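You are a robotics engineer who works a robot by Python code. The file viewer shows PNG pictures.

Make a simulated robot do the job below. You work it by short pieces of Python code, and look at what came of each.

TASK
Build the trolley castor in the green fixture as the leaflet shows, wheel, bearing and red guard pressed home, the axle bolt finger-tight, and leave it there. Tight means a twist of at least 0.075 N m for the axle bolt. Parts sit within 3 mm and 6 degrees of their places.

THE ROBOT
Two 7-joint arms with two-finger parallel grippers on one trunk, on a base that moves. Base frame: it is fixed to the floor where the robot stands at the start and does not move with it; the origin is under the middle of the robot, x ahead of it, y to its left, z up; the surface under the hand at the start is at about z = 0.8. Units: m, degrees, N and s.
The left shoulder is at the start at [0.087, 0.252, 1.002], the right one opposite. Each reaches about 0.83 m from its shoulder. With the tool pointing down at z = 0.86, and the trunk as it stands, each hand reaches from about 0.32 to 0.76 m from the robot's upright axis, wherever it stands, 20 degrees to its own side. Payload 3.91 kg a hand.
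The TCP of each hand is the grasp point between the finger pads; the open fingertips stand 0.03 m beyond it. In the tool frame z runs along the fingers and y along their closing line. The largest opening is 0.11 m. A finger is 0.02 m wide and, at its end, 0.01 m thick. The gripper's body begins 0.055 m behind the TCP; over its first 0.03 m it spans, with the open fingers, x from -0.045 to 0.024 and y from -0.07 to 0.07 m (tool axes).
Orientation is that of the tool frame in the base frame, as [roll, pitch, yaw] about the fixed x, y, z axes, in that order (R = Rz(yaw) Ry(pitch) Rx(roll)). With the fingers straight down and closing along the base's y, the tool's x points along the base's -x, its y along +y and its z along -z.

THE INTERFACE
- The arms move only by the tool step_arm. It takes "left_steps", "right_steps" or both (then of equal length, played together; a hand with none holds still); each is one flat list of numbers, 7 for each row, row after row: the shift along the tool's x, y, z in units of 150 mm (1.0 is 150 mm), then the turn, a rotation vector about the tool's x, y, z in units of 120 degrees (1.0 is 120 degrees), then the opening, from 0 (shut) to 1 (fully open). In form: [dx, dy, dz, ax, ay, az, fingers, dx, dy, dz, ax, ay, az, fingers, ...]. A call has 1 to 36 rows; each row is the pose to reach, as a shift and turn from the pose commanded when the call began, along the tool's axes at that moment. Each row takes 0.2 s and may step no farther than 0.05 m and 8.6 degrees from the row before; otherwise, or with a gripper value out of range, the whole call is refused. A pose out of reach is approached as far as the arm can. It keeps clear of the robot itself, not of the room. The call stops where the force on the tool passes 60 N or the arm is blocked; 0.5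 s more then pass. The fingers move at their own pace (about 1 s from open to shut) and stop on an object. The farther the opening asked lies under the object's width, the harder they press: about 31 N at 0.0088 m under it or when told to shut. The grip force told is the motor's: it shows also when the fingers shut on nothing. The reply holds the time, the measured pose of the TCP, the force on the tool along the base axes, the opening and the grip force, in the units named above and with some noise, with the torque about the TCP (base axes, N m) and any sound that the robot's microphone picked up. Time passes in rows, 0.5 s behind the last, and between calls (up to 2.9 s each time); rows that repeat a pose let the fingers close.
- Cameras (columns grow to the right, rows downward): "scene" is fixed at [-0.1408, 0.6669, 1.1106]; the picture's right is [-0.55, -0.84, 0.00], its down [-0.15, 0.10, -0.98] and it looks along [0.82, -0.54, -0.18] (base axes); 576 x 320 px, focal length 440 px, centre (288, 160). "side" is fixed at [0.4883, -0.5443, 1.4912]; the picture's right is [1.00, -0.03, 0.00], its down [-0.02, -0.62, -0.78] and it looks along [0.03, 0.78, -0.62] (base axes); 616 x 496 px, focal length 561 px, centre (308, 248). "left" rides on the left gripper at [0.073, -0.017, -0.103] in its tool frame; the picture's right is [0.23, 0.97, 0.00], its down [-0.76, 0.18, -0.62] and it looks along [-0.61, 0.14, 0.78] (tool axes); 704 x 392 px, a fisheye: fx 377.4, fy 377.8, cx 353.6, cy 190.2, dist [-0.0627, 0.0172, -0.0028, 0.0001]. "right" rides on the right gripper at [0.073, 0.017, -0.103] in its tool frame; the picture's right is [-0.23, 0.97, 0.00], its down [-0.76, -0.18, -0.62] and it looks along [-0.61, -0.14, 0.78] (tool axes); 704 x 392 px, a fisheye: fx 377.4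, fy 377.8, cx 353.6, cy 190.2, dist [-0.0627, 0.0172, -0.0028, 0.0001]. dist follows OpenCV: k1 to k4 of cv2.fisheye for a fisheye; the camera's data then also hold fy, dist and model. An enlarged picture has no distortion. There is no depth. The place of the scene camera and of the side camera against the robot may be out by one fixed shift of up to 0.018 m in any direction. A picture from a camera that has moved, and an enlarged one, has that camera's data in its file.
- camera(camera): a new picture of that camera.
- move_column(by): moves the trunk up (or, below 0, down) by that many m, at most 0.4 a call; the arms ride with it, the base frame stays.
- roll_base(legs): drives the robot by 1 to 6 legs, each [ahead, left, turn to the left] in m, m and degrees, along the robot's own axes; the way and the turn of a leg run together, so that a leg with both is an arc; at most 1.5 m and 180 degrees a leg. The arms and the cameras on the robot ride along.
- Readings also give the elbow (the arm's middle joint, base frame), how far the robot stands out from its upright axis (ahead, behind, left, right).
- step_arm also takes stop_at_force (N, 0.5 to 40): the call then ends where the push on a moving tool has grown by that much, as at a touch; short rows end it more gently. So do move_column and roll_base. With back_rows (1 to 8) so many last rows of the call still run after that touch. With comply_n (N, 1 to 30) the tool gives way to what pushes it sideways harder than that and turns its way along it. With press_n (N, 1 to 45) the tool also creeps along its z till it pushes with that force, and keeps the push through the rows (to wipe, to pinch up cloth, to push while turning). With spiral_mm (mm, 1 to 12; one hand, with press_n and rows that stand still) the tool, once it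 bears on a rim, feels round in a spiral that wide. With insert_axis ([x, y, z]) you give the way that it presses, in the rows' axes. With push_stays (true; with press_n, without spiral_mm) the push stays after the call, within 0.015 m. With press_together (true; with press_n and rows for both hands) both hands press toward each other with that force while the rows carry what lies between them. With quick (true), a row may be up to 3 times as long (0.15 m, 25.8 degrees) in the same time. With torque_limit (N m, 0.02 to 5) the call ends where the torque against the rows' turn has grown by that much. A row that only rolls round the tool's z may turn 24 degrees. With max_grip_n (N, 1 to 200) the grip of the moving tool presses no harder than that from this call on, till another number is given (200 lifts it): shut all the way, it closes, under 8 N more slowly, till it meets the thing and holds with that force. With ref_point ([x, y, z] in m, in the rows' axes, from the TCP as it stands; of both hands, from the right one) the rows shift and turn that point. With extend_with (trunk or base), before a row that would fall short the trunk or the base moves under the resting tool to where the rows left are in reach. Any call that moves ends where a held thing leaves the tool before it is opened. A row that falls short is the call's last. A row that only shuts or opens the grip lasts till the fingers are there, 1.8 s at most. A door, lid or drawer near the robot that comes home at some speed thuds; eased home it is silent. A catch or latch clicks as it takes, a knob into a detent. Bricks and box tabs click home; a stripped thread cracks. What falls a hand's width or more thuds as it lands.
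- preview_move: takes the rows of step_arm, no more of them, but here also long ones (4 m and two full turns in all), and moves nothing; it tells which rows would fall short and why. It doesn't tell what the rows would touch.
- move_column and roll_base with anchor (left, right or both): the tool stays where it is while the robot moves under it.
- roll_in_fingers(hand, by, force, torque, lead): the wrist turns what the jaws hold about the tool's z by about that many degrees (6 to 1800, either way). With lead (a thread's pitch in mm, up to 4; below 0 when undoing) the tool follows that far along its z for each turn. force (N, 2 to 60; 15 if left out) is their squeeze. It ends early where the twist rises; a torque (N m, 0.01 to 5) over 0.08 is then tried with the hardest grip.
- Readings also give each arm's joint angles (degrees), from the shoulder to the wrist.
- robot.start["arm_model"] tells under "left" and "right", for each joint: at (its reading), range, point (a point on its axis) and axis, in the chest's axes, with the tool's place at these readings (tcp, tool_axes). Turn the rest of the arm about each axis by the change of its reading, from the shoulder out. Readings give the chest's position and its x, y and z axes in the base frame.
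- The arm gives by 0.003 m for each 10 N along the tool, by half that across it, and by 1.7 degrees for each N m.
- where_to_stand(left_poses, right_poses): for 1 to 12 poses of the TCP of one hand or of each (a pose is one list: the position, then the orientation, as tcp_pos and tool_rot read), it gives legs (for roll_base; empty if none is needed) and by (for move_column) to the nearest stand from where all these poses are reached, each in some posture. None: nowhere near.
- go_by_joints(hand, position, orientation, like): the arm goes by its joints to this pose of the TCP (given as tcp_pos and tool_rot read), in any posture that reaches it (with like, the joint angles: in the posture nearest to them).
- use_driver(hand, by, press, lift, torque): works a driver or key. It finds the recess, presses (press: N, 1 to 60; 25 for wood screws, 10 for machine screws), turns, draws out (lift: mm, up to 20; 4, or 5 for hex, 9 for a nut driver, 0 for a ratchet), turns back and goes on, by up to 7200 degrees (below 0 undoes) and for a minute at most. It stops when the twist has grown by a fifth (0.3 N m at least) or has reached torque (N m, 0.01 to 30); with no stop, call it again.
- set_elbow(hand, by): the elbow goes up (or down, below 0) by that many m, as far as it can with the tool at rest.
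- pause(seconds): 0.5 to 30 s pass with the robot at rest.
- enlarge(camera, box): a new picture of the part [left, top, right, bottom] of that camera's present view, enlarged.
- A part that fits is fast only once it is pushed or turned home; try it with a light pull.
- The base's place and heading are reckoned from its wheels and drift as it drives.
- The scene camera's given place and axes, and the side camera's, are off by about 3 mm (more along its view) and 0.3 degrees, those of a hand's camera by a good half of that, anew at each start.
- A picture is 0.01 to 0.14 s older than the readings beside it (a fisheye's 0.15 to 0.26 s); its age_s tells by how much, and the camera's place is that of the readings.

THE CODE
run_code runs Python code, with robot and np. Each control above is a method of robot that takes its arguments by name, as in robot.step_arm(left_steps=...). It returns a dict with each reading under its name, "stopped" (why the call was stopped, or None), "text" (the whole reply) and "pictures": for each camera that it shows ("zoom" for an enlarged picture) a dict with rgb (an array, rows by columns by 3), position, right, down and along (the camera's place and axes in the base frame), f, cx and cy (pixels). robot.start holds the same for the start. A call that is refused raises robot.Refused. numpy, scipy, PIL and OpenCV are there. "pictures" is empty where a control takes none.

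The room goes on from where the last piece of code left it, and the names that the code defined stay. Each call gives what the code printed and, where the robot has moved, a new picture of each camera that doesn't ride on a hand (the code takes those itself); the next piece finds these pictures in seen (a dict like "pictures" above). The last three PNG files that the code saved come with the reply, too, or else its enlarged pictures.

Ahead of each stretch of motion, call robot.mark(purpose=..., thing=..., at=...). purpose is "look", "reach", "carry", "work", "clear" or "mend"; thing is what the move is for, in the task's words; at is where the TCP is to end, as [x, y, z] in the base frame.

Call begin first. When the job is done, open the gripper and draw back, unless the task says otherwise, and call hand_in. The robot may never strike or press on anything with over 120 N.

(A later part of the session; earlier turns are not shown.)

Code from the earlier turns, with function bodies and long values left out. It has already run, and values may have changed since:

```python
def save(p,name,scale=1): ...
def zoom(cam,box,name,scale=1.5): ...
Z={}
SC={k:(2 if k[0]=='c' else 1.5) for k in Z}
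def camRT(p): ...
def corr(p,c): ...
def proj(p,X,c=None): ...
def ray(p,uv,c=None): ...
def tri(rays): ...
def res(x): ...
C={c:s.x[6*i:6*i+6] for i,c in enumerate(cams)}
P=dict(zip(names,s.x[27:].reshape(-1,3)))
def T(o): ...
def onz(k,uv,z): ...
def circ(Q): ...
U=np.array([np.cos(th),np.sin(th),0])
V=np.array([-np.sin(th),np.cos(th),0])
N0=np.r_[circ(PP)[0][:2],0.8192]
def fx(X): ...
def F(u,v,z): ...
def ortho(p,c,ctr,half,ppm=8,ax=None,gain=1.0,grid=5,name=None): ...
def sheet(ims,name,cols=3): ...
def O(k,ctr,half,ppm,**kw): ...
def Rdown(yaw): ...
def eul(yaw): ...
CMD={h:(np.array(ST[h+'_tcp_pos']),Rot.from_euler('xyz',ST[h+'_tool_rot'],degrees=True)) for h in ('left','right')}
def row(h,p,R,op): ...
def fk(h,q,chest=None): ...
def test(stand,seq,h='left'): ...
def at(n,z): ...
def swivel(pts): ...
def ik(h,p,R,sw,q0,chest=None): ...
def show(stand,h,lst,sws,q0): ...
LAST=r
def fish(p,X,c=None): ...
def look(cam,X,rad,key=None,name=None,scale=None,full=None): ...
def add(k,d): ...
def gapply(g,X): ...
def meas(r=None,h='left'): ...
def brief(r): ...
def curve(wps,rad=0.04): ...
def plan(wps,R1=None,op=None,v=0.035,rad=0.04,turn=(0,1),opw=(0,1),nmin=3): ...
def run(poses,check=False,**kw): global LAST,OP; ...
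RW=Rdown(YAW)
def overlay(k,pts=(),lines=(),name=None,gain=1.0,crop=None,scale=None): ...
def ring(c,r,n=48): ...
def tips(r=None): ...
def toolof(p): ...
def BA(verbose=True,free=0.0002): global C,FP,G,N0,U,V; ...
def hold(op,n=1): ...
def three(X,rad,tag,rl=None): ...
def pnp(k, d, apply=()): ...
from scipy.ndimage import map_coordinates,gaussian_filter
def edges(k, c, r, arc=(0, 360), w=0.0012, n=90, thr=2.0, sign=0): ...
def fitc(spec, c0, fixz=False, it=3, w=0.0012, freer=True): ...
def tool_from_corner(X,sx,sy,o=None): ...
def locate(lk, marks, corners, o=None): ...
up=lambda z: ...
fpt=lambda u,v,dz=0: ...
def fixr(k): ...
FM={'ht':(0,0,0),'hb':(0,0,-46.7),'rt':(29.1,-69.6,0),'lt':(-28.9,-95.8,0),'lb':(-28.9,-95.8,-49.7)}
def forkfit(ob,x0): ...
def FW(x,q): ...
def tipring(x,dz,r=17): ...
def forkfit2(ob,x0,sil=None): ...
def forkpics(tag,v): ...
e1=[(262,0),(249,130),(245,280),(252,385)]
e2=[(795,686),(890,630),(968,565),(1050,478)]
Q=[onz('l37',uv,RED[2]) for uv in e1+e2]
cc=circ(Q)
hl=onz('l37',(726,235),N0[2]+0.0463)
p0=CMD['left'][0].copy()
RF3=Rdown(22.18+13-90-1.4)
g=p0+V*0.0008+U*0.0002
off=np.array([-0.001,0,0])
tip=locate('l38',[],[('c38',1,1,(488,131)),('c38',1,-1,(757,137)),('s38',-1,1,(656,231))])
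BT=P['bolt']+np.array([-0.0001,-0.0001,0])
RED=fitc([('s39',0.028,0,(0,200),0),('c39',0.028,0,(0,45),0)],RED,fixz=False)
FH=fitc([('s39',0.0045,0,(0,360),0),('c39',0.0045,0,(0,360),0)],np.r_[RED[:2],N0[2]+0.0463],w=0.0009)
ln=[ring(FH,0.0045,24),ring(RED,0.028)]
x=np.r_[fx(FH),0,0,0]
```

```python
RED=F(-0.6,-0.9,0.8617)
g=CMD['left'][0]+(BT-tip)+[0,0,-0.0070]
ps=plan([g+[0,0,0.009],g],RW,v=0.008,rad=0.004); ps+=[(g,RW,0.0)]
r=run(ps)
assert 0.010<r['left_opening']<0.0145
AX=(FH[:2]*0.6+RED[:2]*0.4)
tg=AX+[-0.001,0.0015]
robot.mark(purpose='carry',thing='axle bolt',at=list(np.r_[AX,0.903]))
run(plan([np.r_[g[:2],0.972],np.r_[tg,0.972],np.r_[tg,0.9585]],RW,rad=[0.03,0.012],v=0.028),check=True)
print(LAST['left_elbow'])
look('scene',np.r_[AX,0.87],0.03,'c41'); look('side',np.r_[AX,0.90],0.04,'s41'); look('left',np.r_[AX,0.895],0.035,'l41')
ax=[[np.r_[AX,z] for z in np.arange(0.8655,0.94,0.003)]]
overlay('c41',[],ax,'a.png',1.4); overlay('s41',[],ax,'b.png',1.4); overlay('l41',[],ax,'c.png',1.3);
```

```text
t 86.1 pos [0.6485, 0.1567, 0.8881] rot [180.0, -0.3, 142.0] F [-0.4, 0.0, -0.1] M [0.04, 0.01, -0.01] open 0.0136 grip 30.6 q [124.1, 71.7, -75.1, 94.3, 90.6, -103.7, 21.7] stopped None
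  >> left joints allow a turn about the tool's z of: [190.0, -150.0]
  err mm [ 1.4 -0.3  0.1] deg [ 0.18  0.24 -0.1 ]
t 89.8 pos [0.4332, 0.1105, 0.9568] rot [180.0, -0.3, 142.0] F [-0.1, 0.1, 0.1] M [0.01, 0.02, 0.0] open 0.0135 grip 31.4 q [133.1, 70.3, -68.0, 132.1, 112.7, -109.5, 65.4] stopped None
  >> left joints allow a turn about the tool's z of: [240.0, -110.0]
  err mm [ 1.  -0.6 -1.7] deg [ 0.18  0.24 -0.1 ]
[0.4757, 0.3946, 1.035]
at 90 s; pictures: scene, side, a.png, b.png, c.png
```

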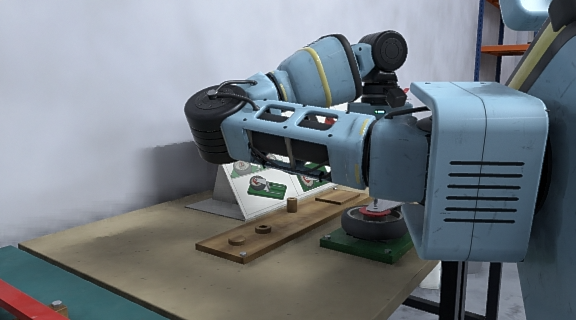

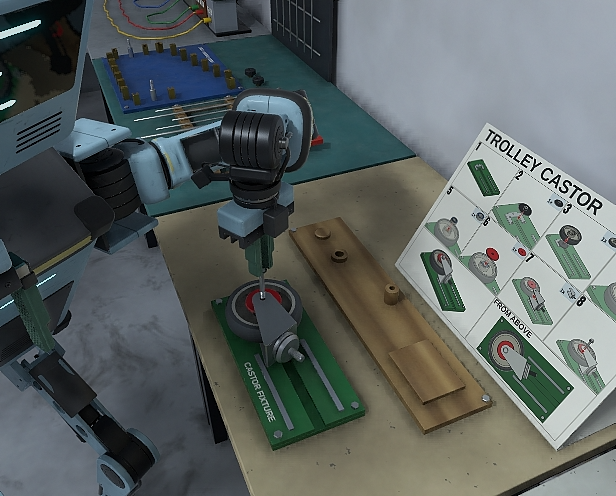

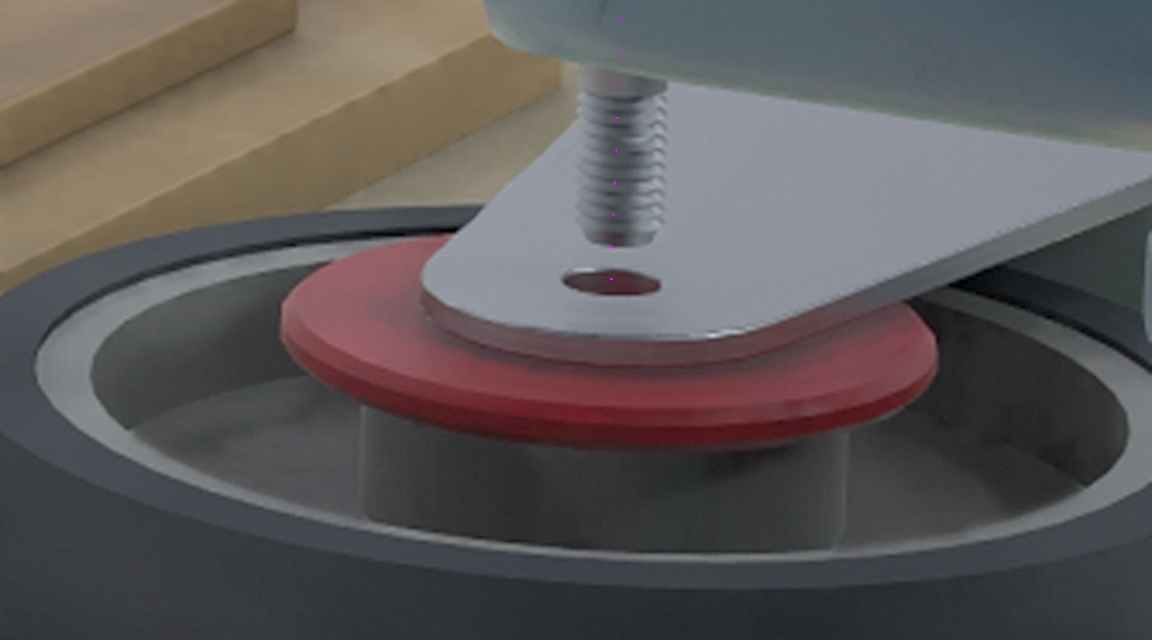

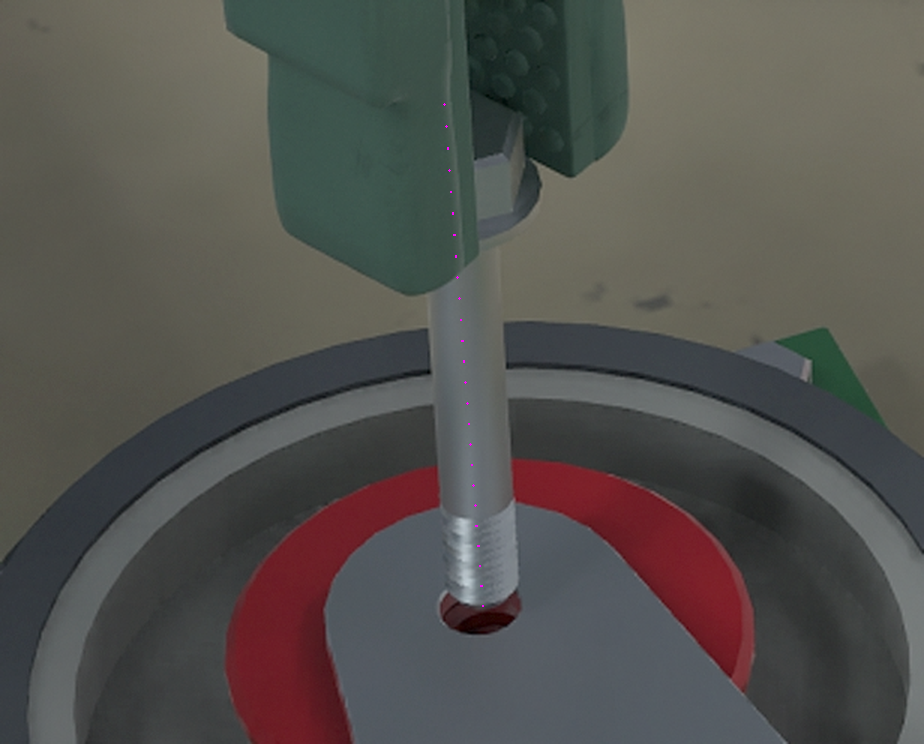

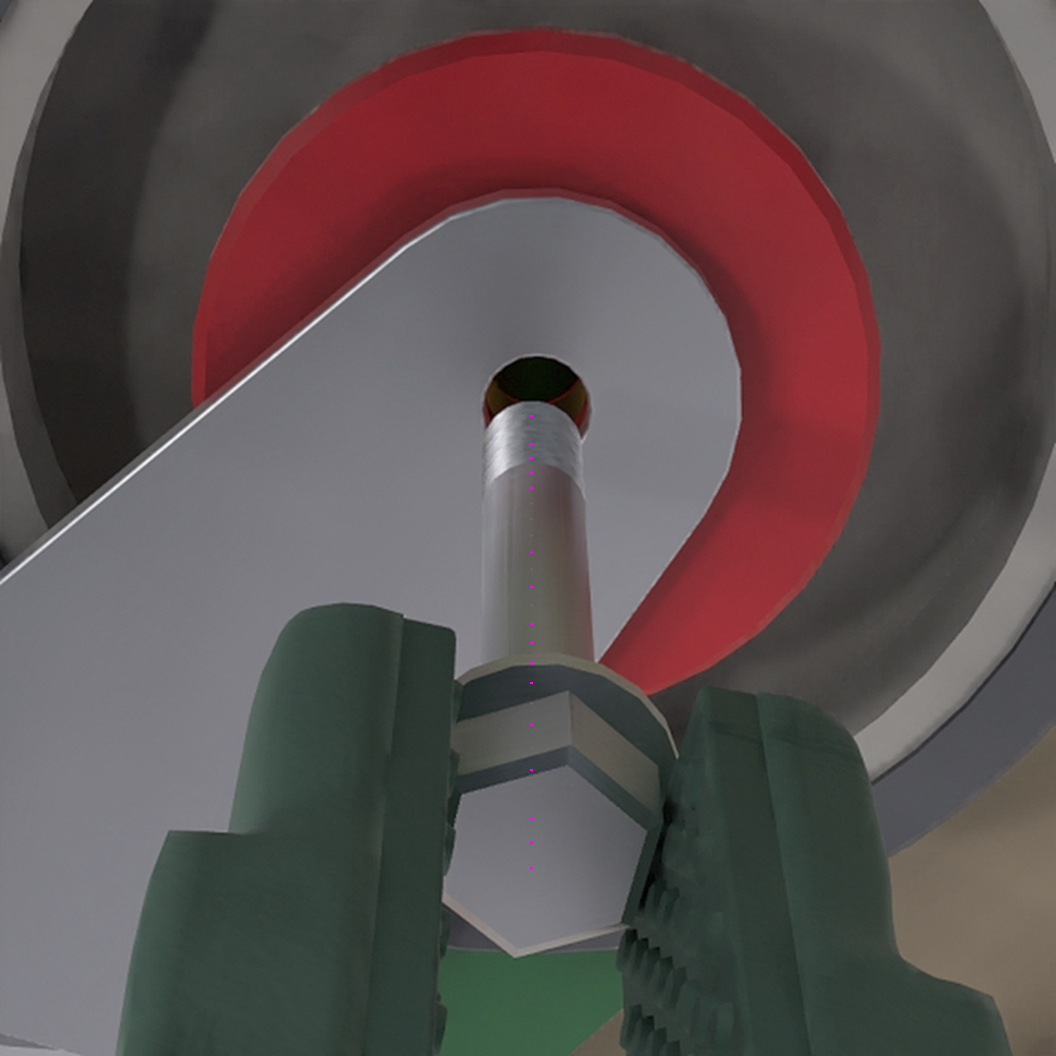

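```python
def plane(k,a,b):
    t,d1=ray(Z[k],np.array(a)/SC[k],C[k[0]]); _,d2=ray(Z[k],np.array(b)/SC[k],C[k[0]]); n=np.cross(d1,d2); return n/np.linalg.norm(n)
def centre(k,y,x0,x1,w=10):
    im=gaussian_filter(Z[k]['rgb'].astype(float),(1.5,0.7,0)); s=SC[k]; gr=np.linalg.norm(np.gradient(im[int(y/s)],axis=0),axis=1); o=[]
    for x in (x0,x1):
        a=int((x-w)/s); j=a+gr[a:int((x+w)/s)].argmax(); o.append((j+0.5+0.5*(gr[j-1]-gr[j+1])/(gr[j-1]-2*gr[j]+gr[j+1]))*s)
    print(k,y,np.round(o,1)); return (np.mean(o),y)
s_a=centre('s41',345,431,505); s_b=centre('s41',560,444,519)
l_a=centre('l41',500,482,585); l_b=centre('l41',645,483,594)
n1=plane('s41',s_a,s_b)
for n2 in (plane('l41',l_a,l_b),plane('l41',l_a,(545,861))):
    dd=np.cross(n1,n2); dd/=dd[2]; print('lean deg',np.degrees(dd[:2]))
TIP,e=T({'c41':(620,236),'s41':(483,584)}); print(TIP,e,(TIP[:2]-AX)*1000)
```

```text
s41 345 [429.9 504.3]
s41 560 [448.5 517.9]
l41 500 [490.7 583.9]
l41 645 [482.1 593.7]
lean deg [ 0.0608 -0.0434]
lean deg [0.0198 0.4007]
[0.4334 0.1088 0.8694] [np.float64(0.15), np.float64(0.15)] [ 0.1584 -0.8247]
at 90 s; pictures: none, as the robot has not moved
```

```python
p0=CMD['left'][0].copy(); PB0=p0.copy(); d=np.r_[AX-TIP[:2],0]*0.9
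r=run(plan([p0+d+[0,0,-0.002],p0+d+[0,0,-0.0565]],RW,v=0.007,rad=0.001),stop_at_force=5)
def boltpics(tag):
    look('scene',np.r_[AX,0.868],0.03,'c'+tag); look('side',np.r_[AX,0.868],0.04,'s'+tag); look('left',np.r_[AX,0.872],0.035,'l'+tag)
    ax=[[np.r_[AX,z] for z in np.arange(0.8654,0.89,0.002)],ring(RED,0.028)]
    overlay('c'+tag,[],ax,'a.png',1.4); overlay('s'+tag,[],ax,'b.png',1.4); overlay('l'+tag,[],[],'c.png',1.3)
boltpics('42')
```

```text
t 92.9 pos [0.4313, 0.11, 0.9025] rot [179.9, -0.2, 142.0] F [-0.1, 0.0, 3.2] M [0.05, -0.03, 0.02] open 0.0135 grip 30.6 q [125.9, 73.2, -70.9, 136.5, 104.6, -103.4, 64.1] stopped None
  >> left joints allow a turn about the tool's z of: [230.0, -110.0]
  err mm [-0.8 -1.9  0.5] deg [ 0.2  0.1 -0.1]
at 93 s; pictures: scene, side, a.png, b.png, c.png
```

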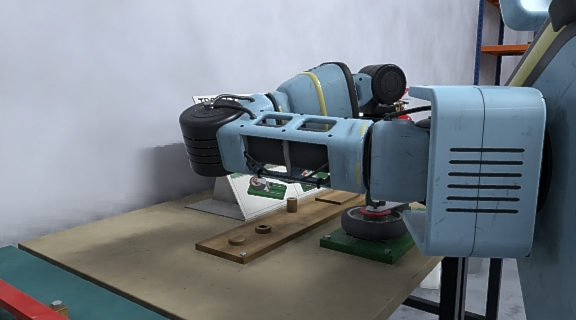

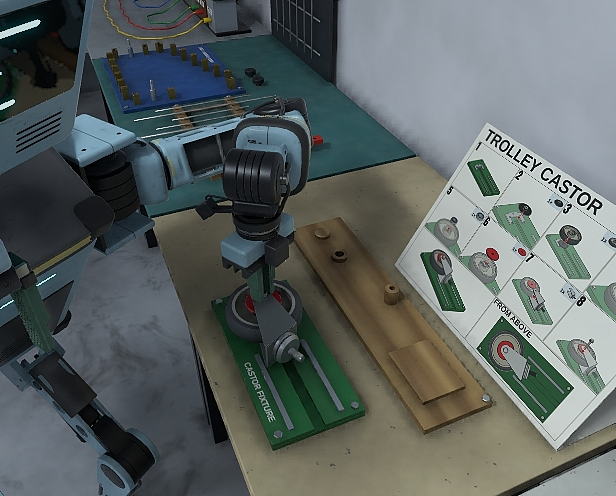

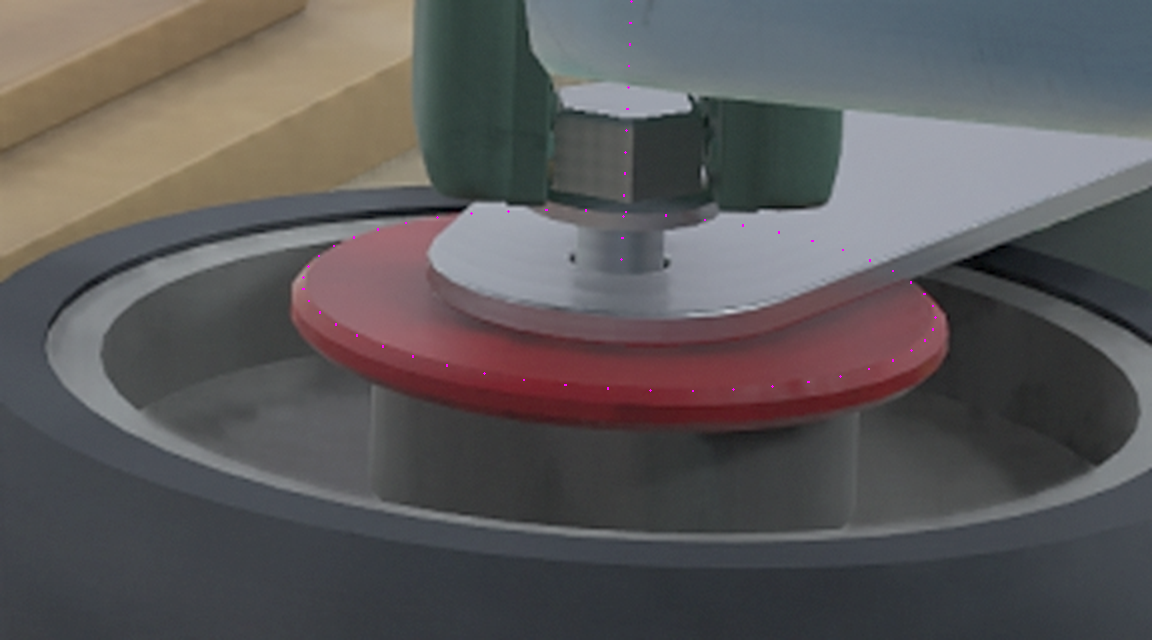

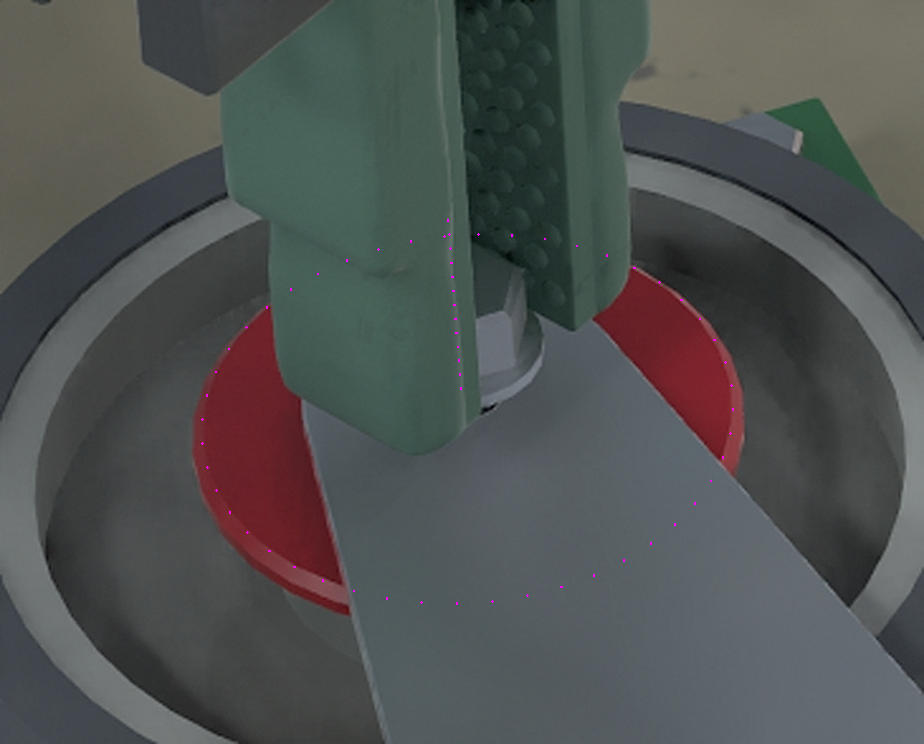

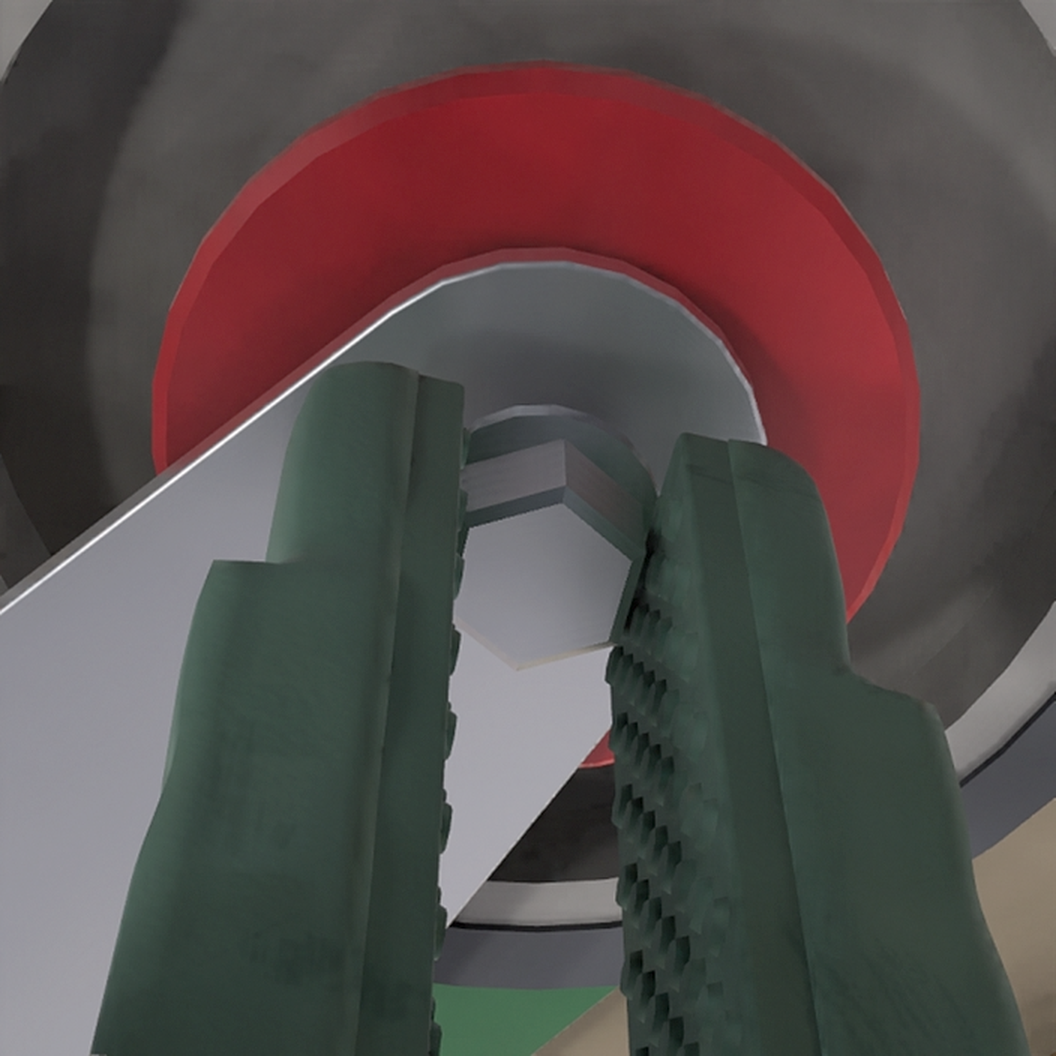

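```python
robot.mark(purpose='work',thing='axle bolt',at=list(np.r_[AX,0.8975]))
r=robot.roll_in_fingers(hand='left',by=720,lead=1.25,torque=0.12); LAST=r; brief(r)
look('scene',np.r_[AX,0.868],0.03,'c43'); look('side',np.r_[AX,0.868],0.04,'s43')
ax=[[np.r_[AX,z] for z in np.arange(0.8654,0.89,0.002)],ring(RED,0.028)]
overlay('c43',[],ax,'a.png',1.4); overlay('s43',[],ax,'b.png',1.4); look('left',np.r_[AX,0.872],0.035,'l43','c.png');
```

```text
t 118.5 pos [0.4315, 0.1102, 0.8993] rot [-179.7, 0.0, -38.6] F [-0.5, -0.2, 0.7] M [0.0, 0.0, -0.01] open 0.023 grip 0.1 q [97.9, 66.5, -39.3, 136.7, 101.2, -115.1, -113.6] stopped None
  >> fingers rolled: 720.0 | strokes: 5
at 118 s; pictures: scene, side, a.png, b.png, c.png
```

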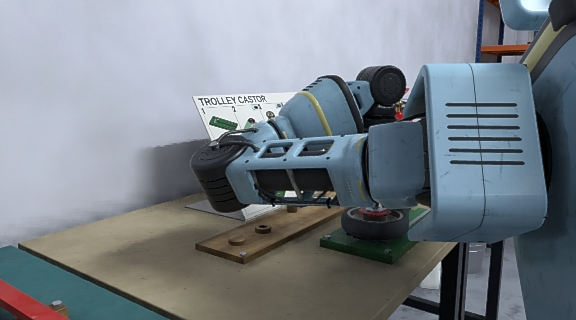

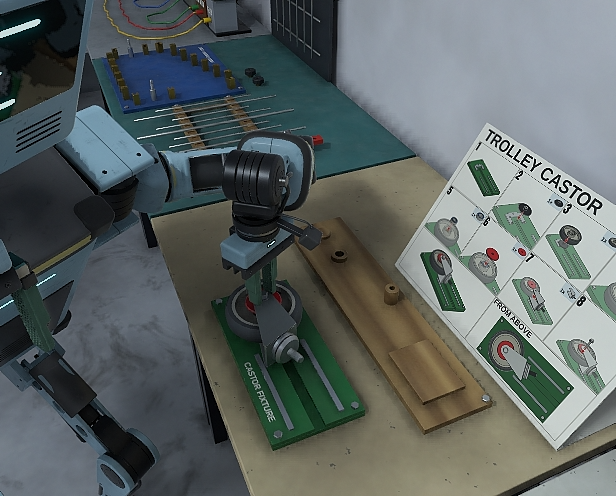

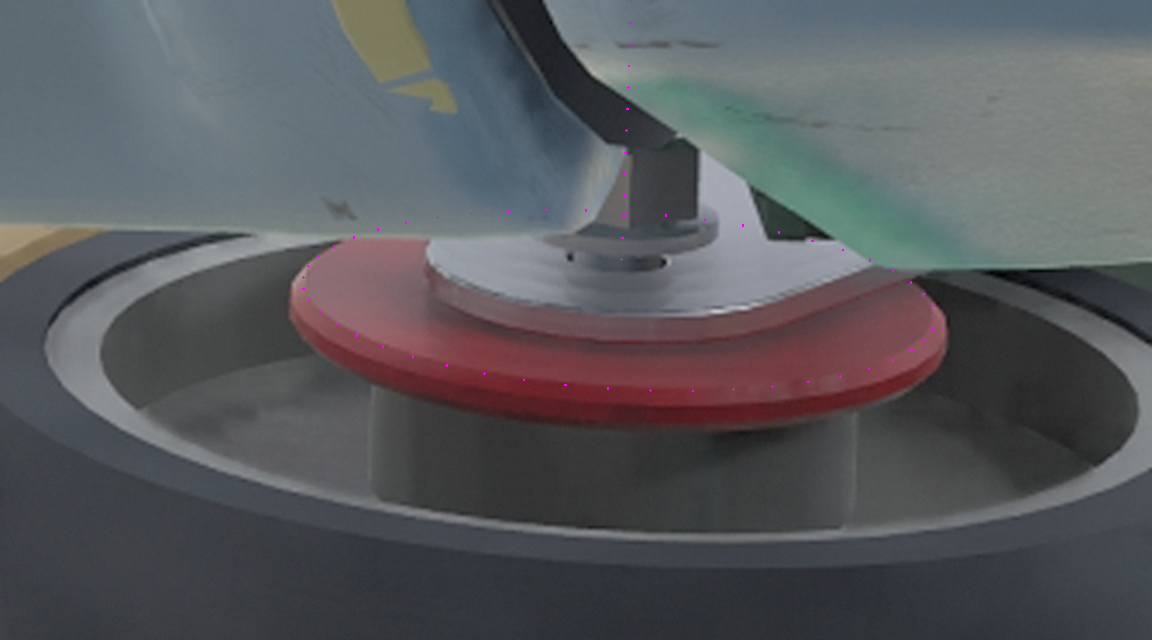

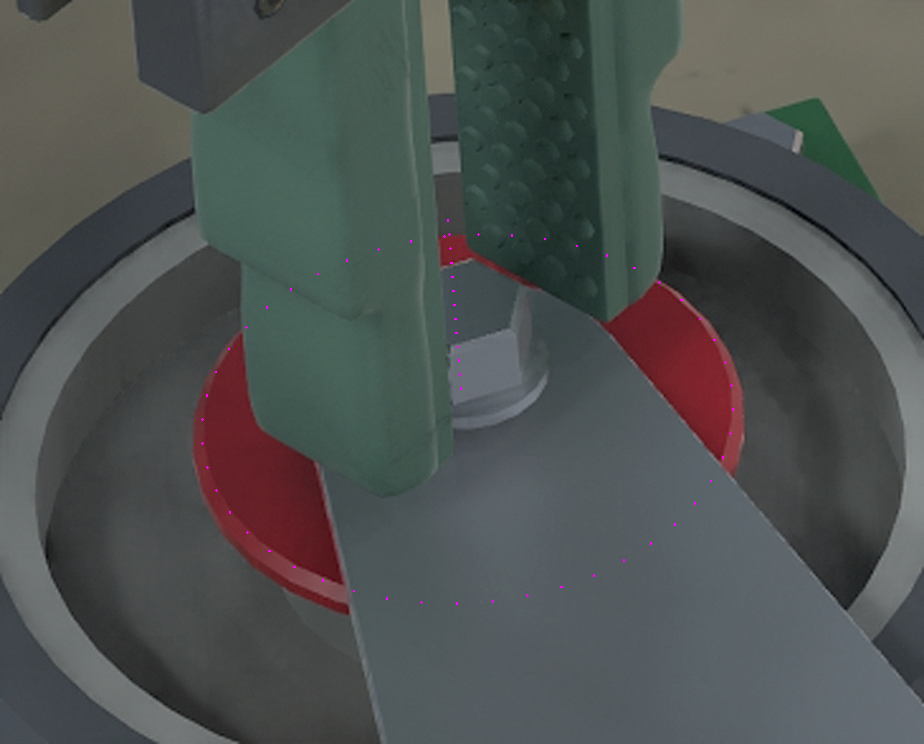

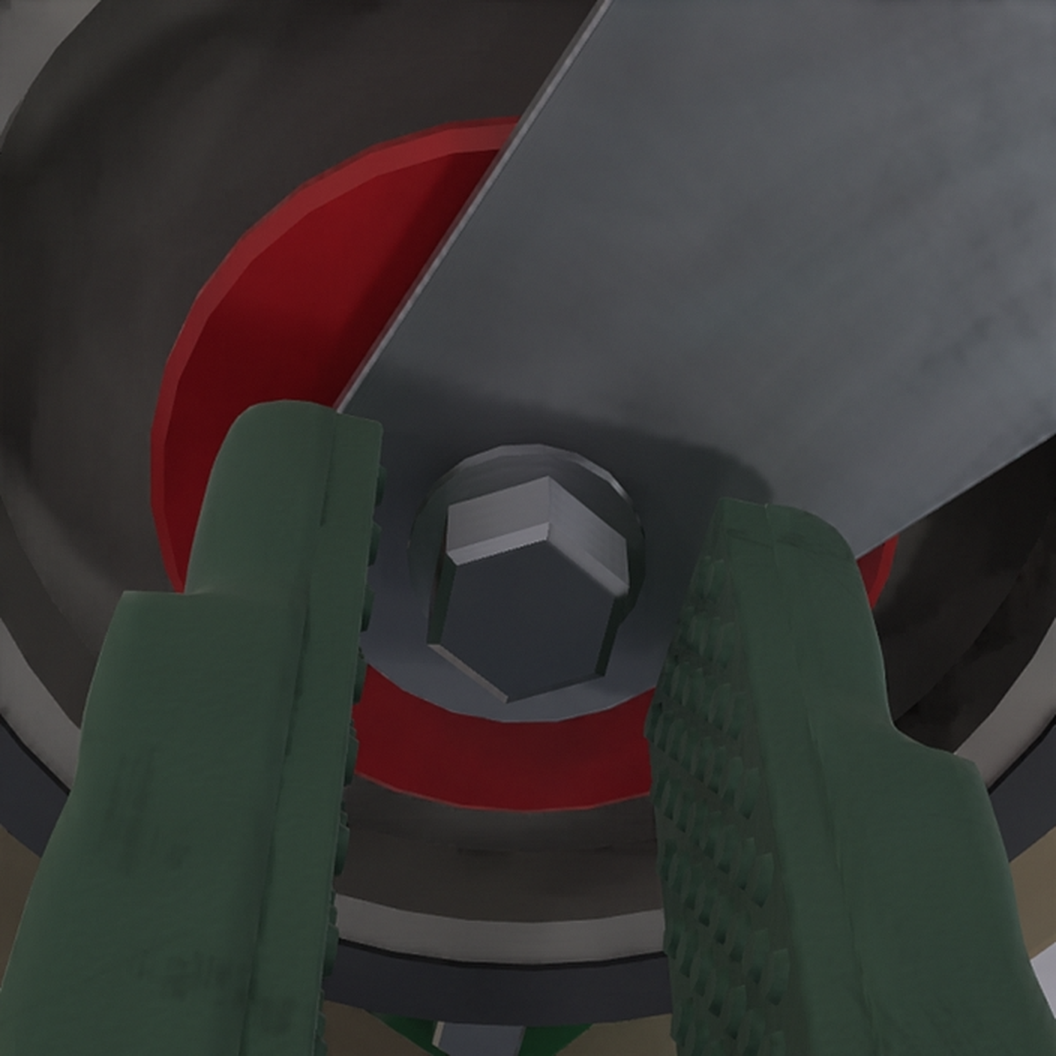

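```python
print(LAST['left_elbow'])
r=robot.roll_in_fingers(hand='left',by=1300,lead=1.25,torque=0.12); LAST=r; brief(r); print(LAST['left_elbow'])
look('scene',np.r_[AX,0.868],0.03,'c44'); look('side',F(0,-40,0.85),0.08,'s44')
overlay('c44',[],ax,'a.png',1.4); overlay('s44',[FW(x,q) for q in FM.values()],[ring(RED,0.028)],'b.png',1.4); look('left',np.r_[AX,0.872],0.035,'l44','c.png');
```

```text
[0.4738, 0.385, 0.9582]
t 153.3 pos [0.4332, 0.1098, 0.8988] rot [-179.3, 0.2, -9.8] F [-0.7, 0.5, -0.5] M [-0.03, 0.0, -0.02] open 0.023 grip 0.1 q [97.7, 66.3, -39.8, 136.6, 100.8, -115.3, -84.9] stopped the twist at the wrist rose to the torque asked for
  >> fingers rolled: 714.0 | strokes: 6 | stopped: the twist at the wrist rose to the torque asked for
[0.4764, 0.3841, 0.9543]
at 153 s; pictures: scene, side, a.png, b.png, c.png
```

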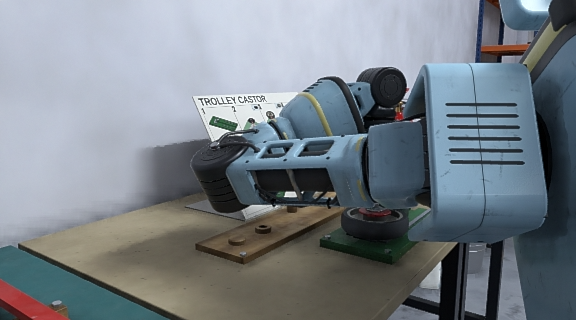

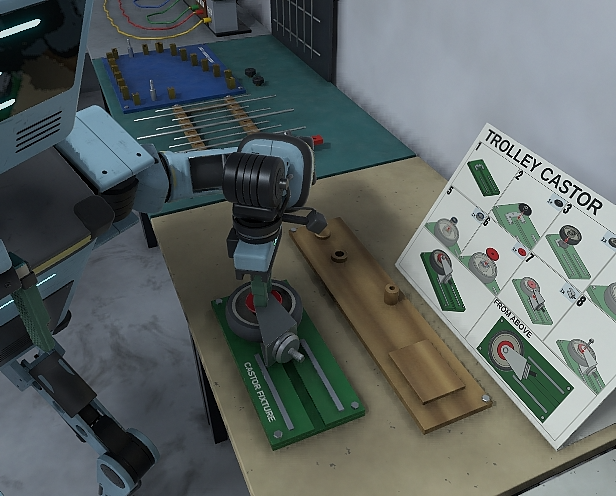

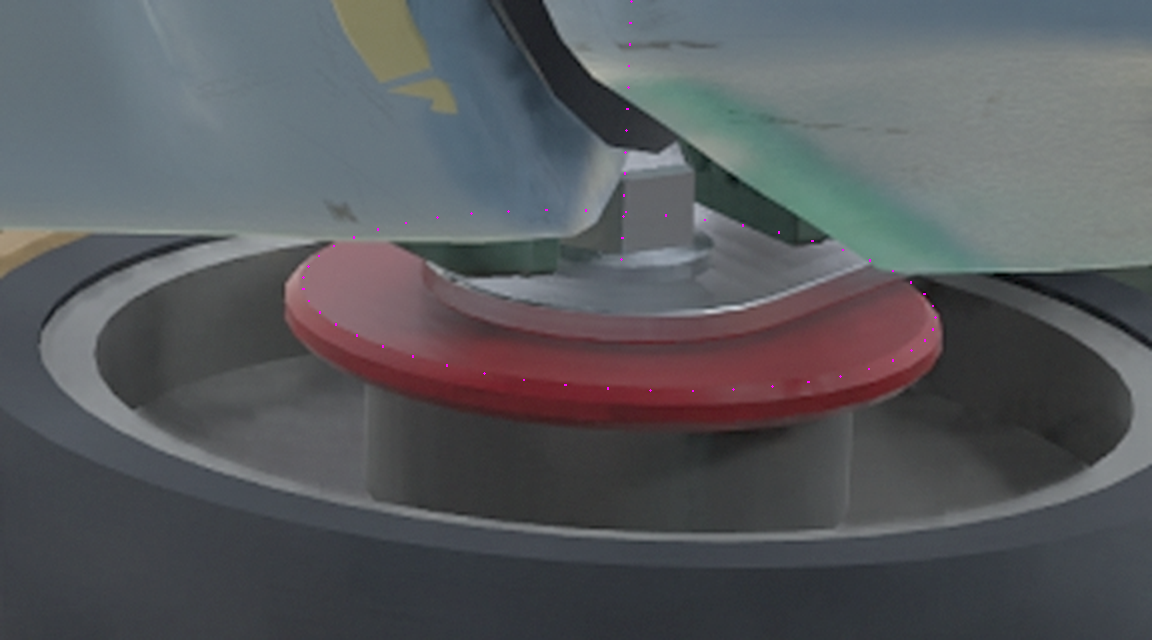

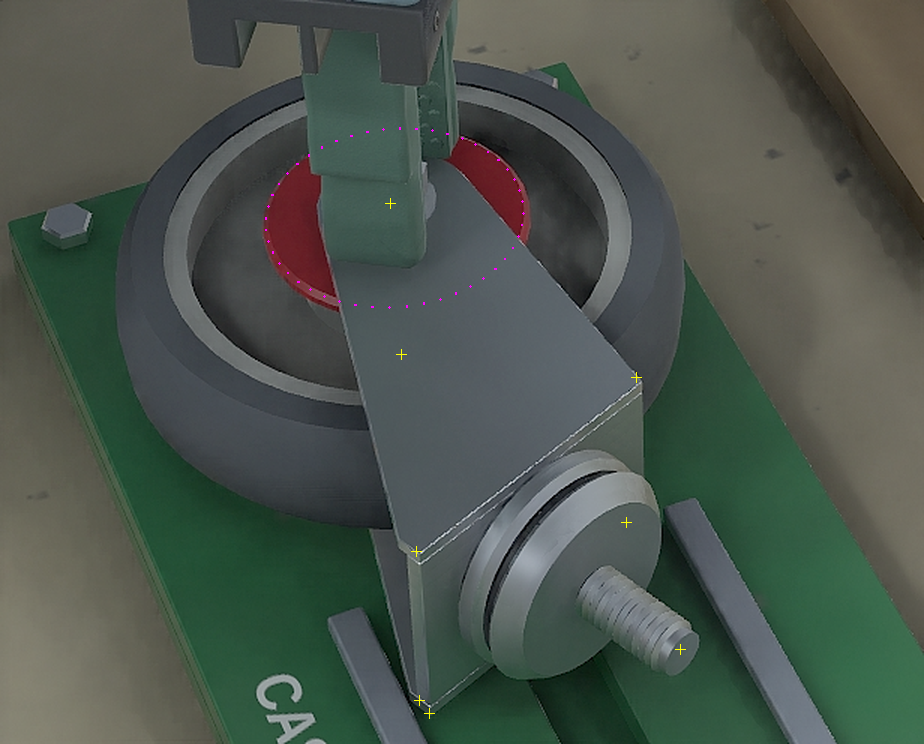

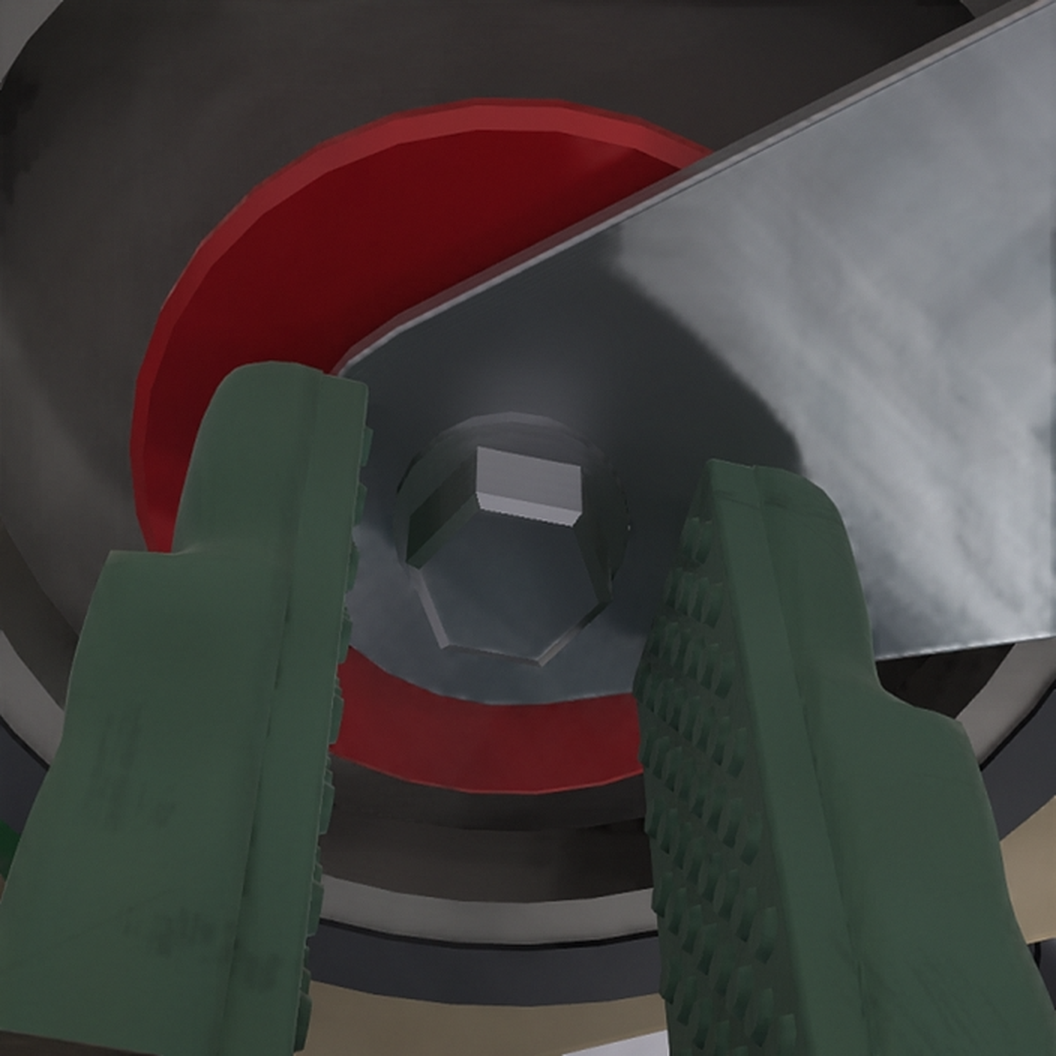

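```python
BC=np.r_[AX+[0.0003,0.0002],FH[2]]
look('scene',BC+[0,0,0.003],0.014,'c45')
Z['r45']=robot.enlarge(camera='right',box=[int(v) for v in (lambda u:[max(0,u[0]-25),0,min(704,u[0]+25),8])(fish(robot.camera(camera='right')['pictures']['right'],BC,C['r'])[0])])['pictures']['zoom']; SC['r45']=1.5
overlay('c45',[],[ring(BC,0.0085,24)],'a.png',1.2)
ims=[overlay(k,[],[ring(np.r_[AX,FH[2]],0.0085,16)],gain=1.2,scale=4,crop=(900,280,1600,720)) for k in ('c42','c43','c44')]
sheet(ims,'b.png',cols=2)
zoom('side',[470,320,545,380],'c.png');
```

```text
at 153 s; pictures: a.png, b.png, c.png
```

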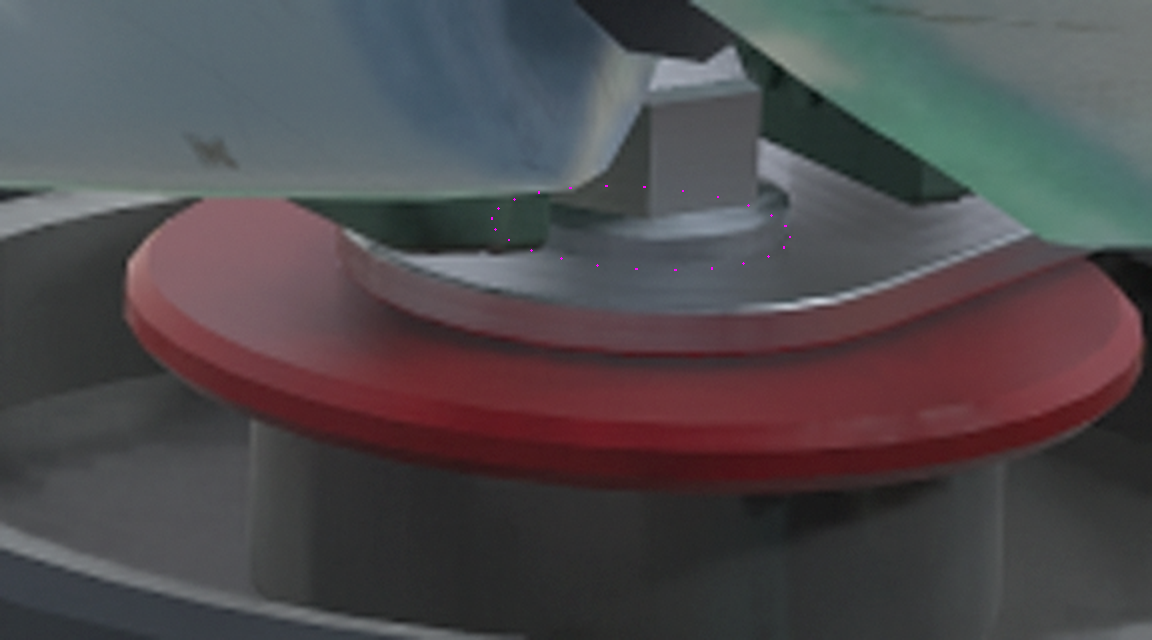

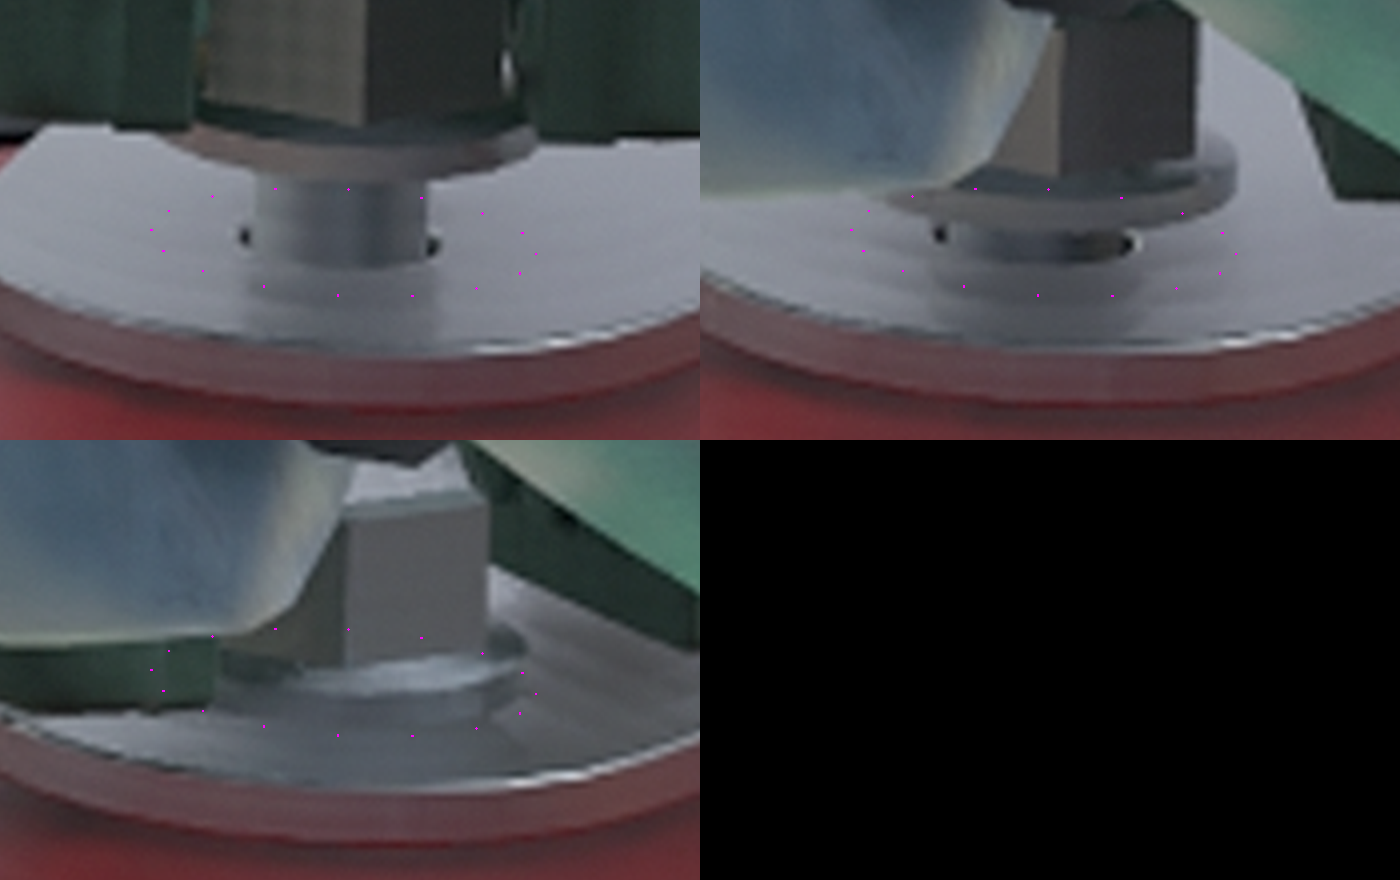

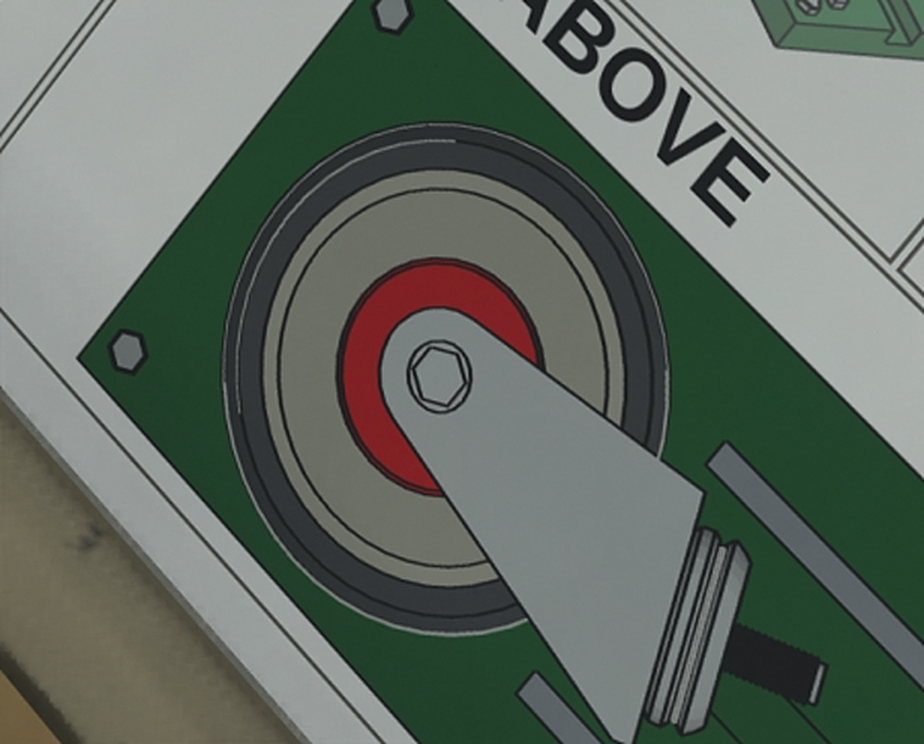

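```python
pr=robot.camera(camera='right')['pictures']['right']; print(fish(pr,BC,C['r']))
overlay('r45',[],[],'a.png',1.4)
look('side',BC+[0,0,0.003],0.02,'s45'); overlay('s45',[],[],'b.png',1.4)
for k,pts in (('l42',[(563,503),(636,561),(611,644),(518,668)]),('l43',[(547,540),(618,597),(601,674),(508,700),(439,643),(456,563)]),('l44',[(480,510),(573,526),(606,602),(540,662),(447,646),(420,571)])):
    zt={'l42':0.8802,'l43':0.8778,'l44':0.8754}[k]; Q=np.array([onz(k,uv,zt) for uv in pts]); dq=np.diff(Q,axis=0)
    print(k,np.round((np.degrees(np.arctan2(dq[:,1],dq[:,0]))-22.18+30)%60-30,1),np.round(np.linalg.norm(dq,axis=1)*1000,1))
print((proj(Z['c44'],BC,C['c'])-proj(Z['c44'],BC+[0,0,0.001],C['c']))*4)
print(LAST['text'])
```

```text
[[664.0185 -45.5737]]
l42 [ 1.6 -0.1  0.1] [6.7 6.8 6.8]
l43 [ 0.9  3.3  1.  -1.8  0.8] [6.7 6.4 7.1 6.9 6.6]
l44 [ 0.8  3.5 -1.1  0.3 -2.5] [6.6 6.6 6.9 6.9 6.5]
[[-0.8032 21.4161]]
t: 153.3
left_tcp_pos: [0.4332, 0.1098, 0.8988]
left_tool_rot: [-179.3, 0.2, -9.8]
left_wrist_force: [-0.7, 0.5, -0.5]
left_mean force: [-0.44, -0.01, -0.04]
left_moment: [-0.03, 0.0, -0.02]
left_opening: 0.023
left_finger_force: 0.1
left_joint angles: [97.7, 66.3, -39.8, 136.6, 100.8, -115.3, -84.9]
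left_elbow: [0.4764, 0.3841, 0.9543]
right_tcp_pos: [0.23, -0.2519, 1.1438]
right_tool_rot: [179.8, 0.0, 142.8]
right_wrist_force: [0.0, -0.5, -0.5]
right_mean force: [0.02, 0.14, 0.1]
right_moment: [0.01, 0.02, 0.01]
right_opening: 0.11
right_finger_force: 0.0
right_joint angles: [159.8, 25.1, -75.7, 91.6, -54.8, 114.9, -101.3]
right_elbow: [0.0102, -0.4151, 1.1861]
trunk travel left (down, up): [-0.264, 0.25]
robot x, y, heading: [-0.0448, 0.0835, -37.2]
stands out: [0.464, 0.32, 0.625, 0.439]
chest position: [0.015, 0.0416, 1.0171]
chest axes: [[0.6495, -0.4914, -0.5803], [0.6034, 0.7974, 0.0], [0.4627, -0.3501, 0.8144]]
fingers rolled: 714.0
strokes: 6
stopped: the twist at the wrist rose to the torque asked for
at 153 s; pictures: a.png, b.png
```

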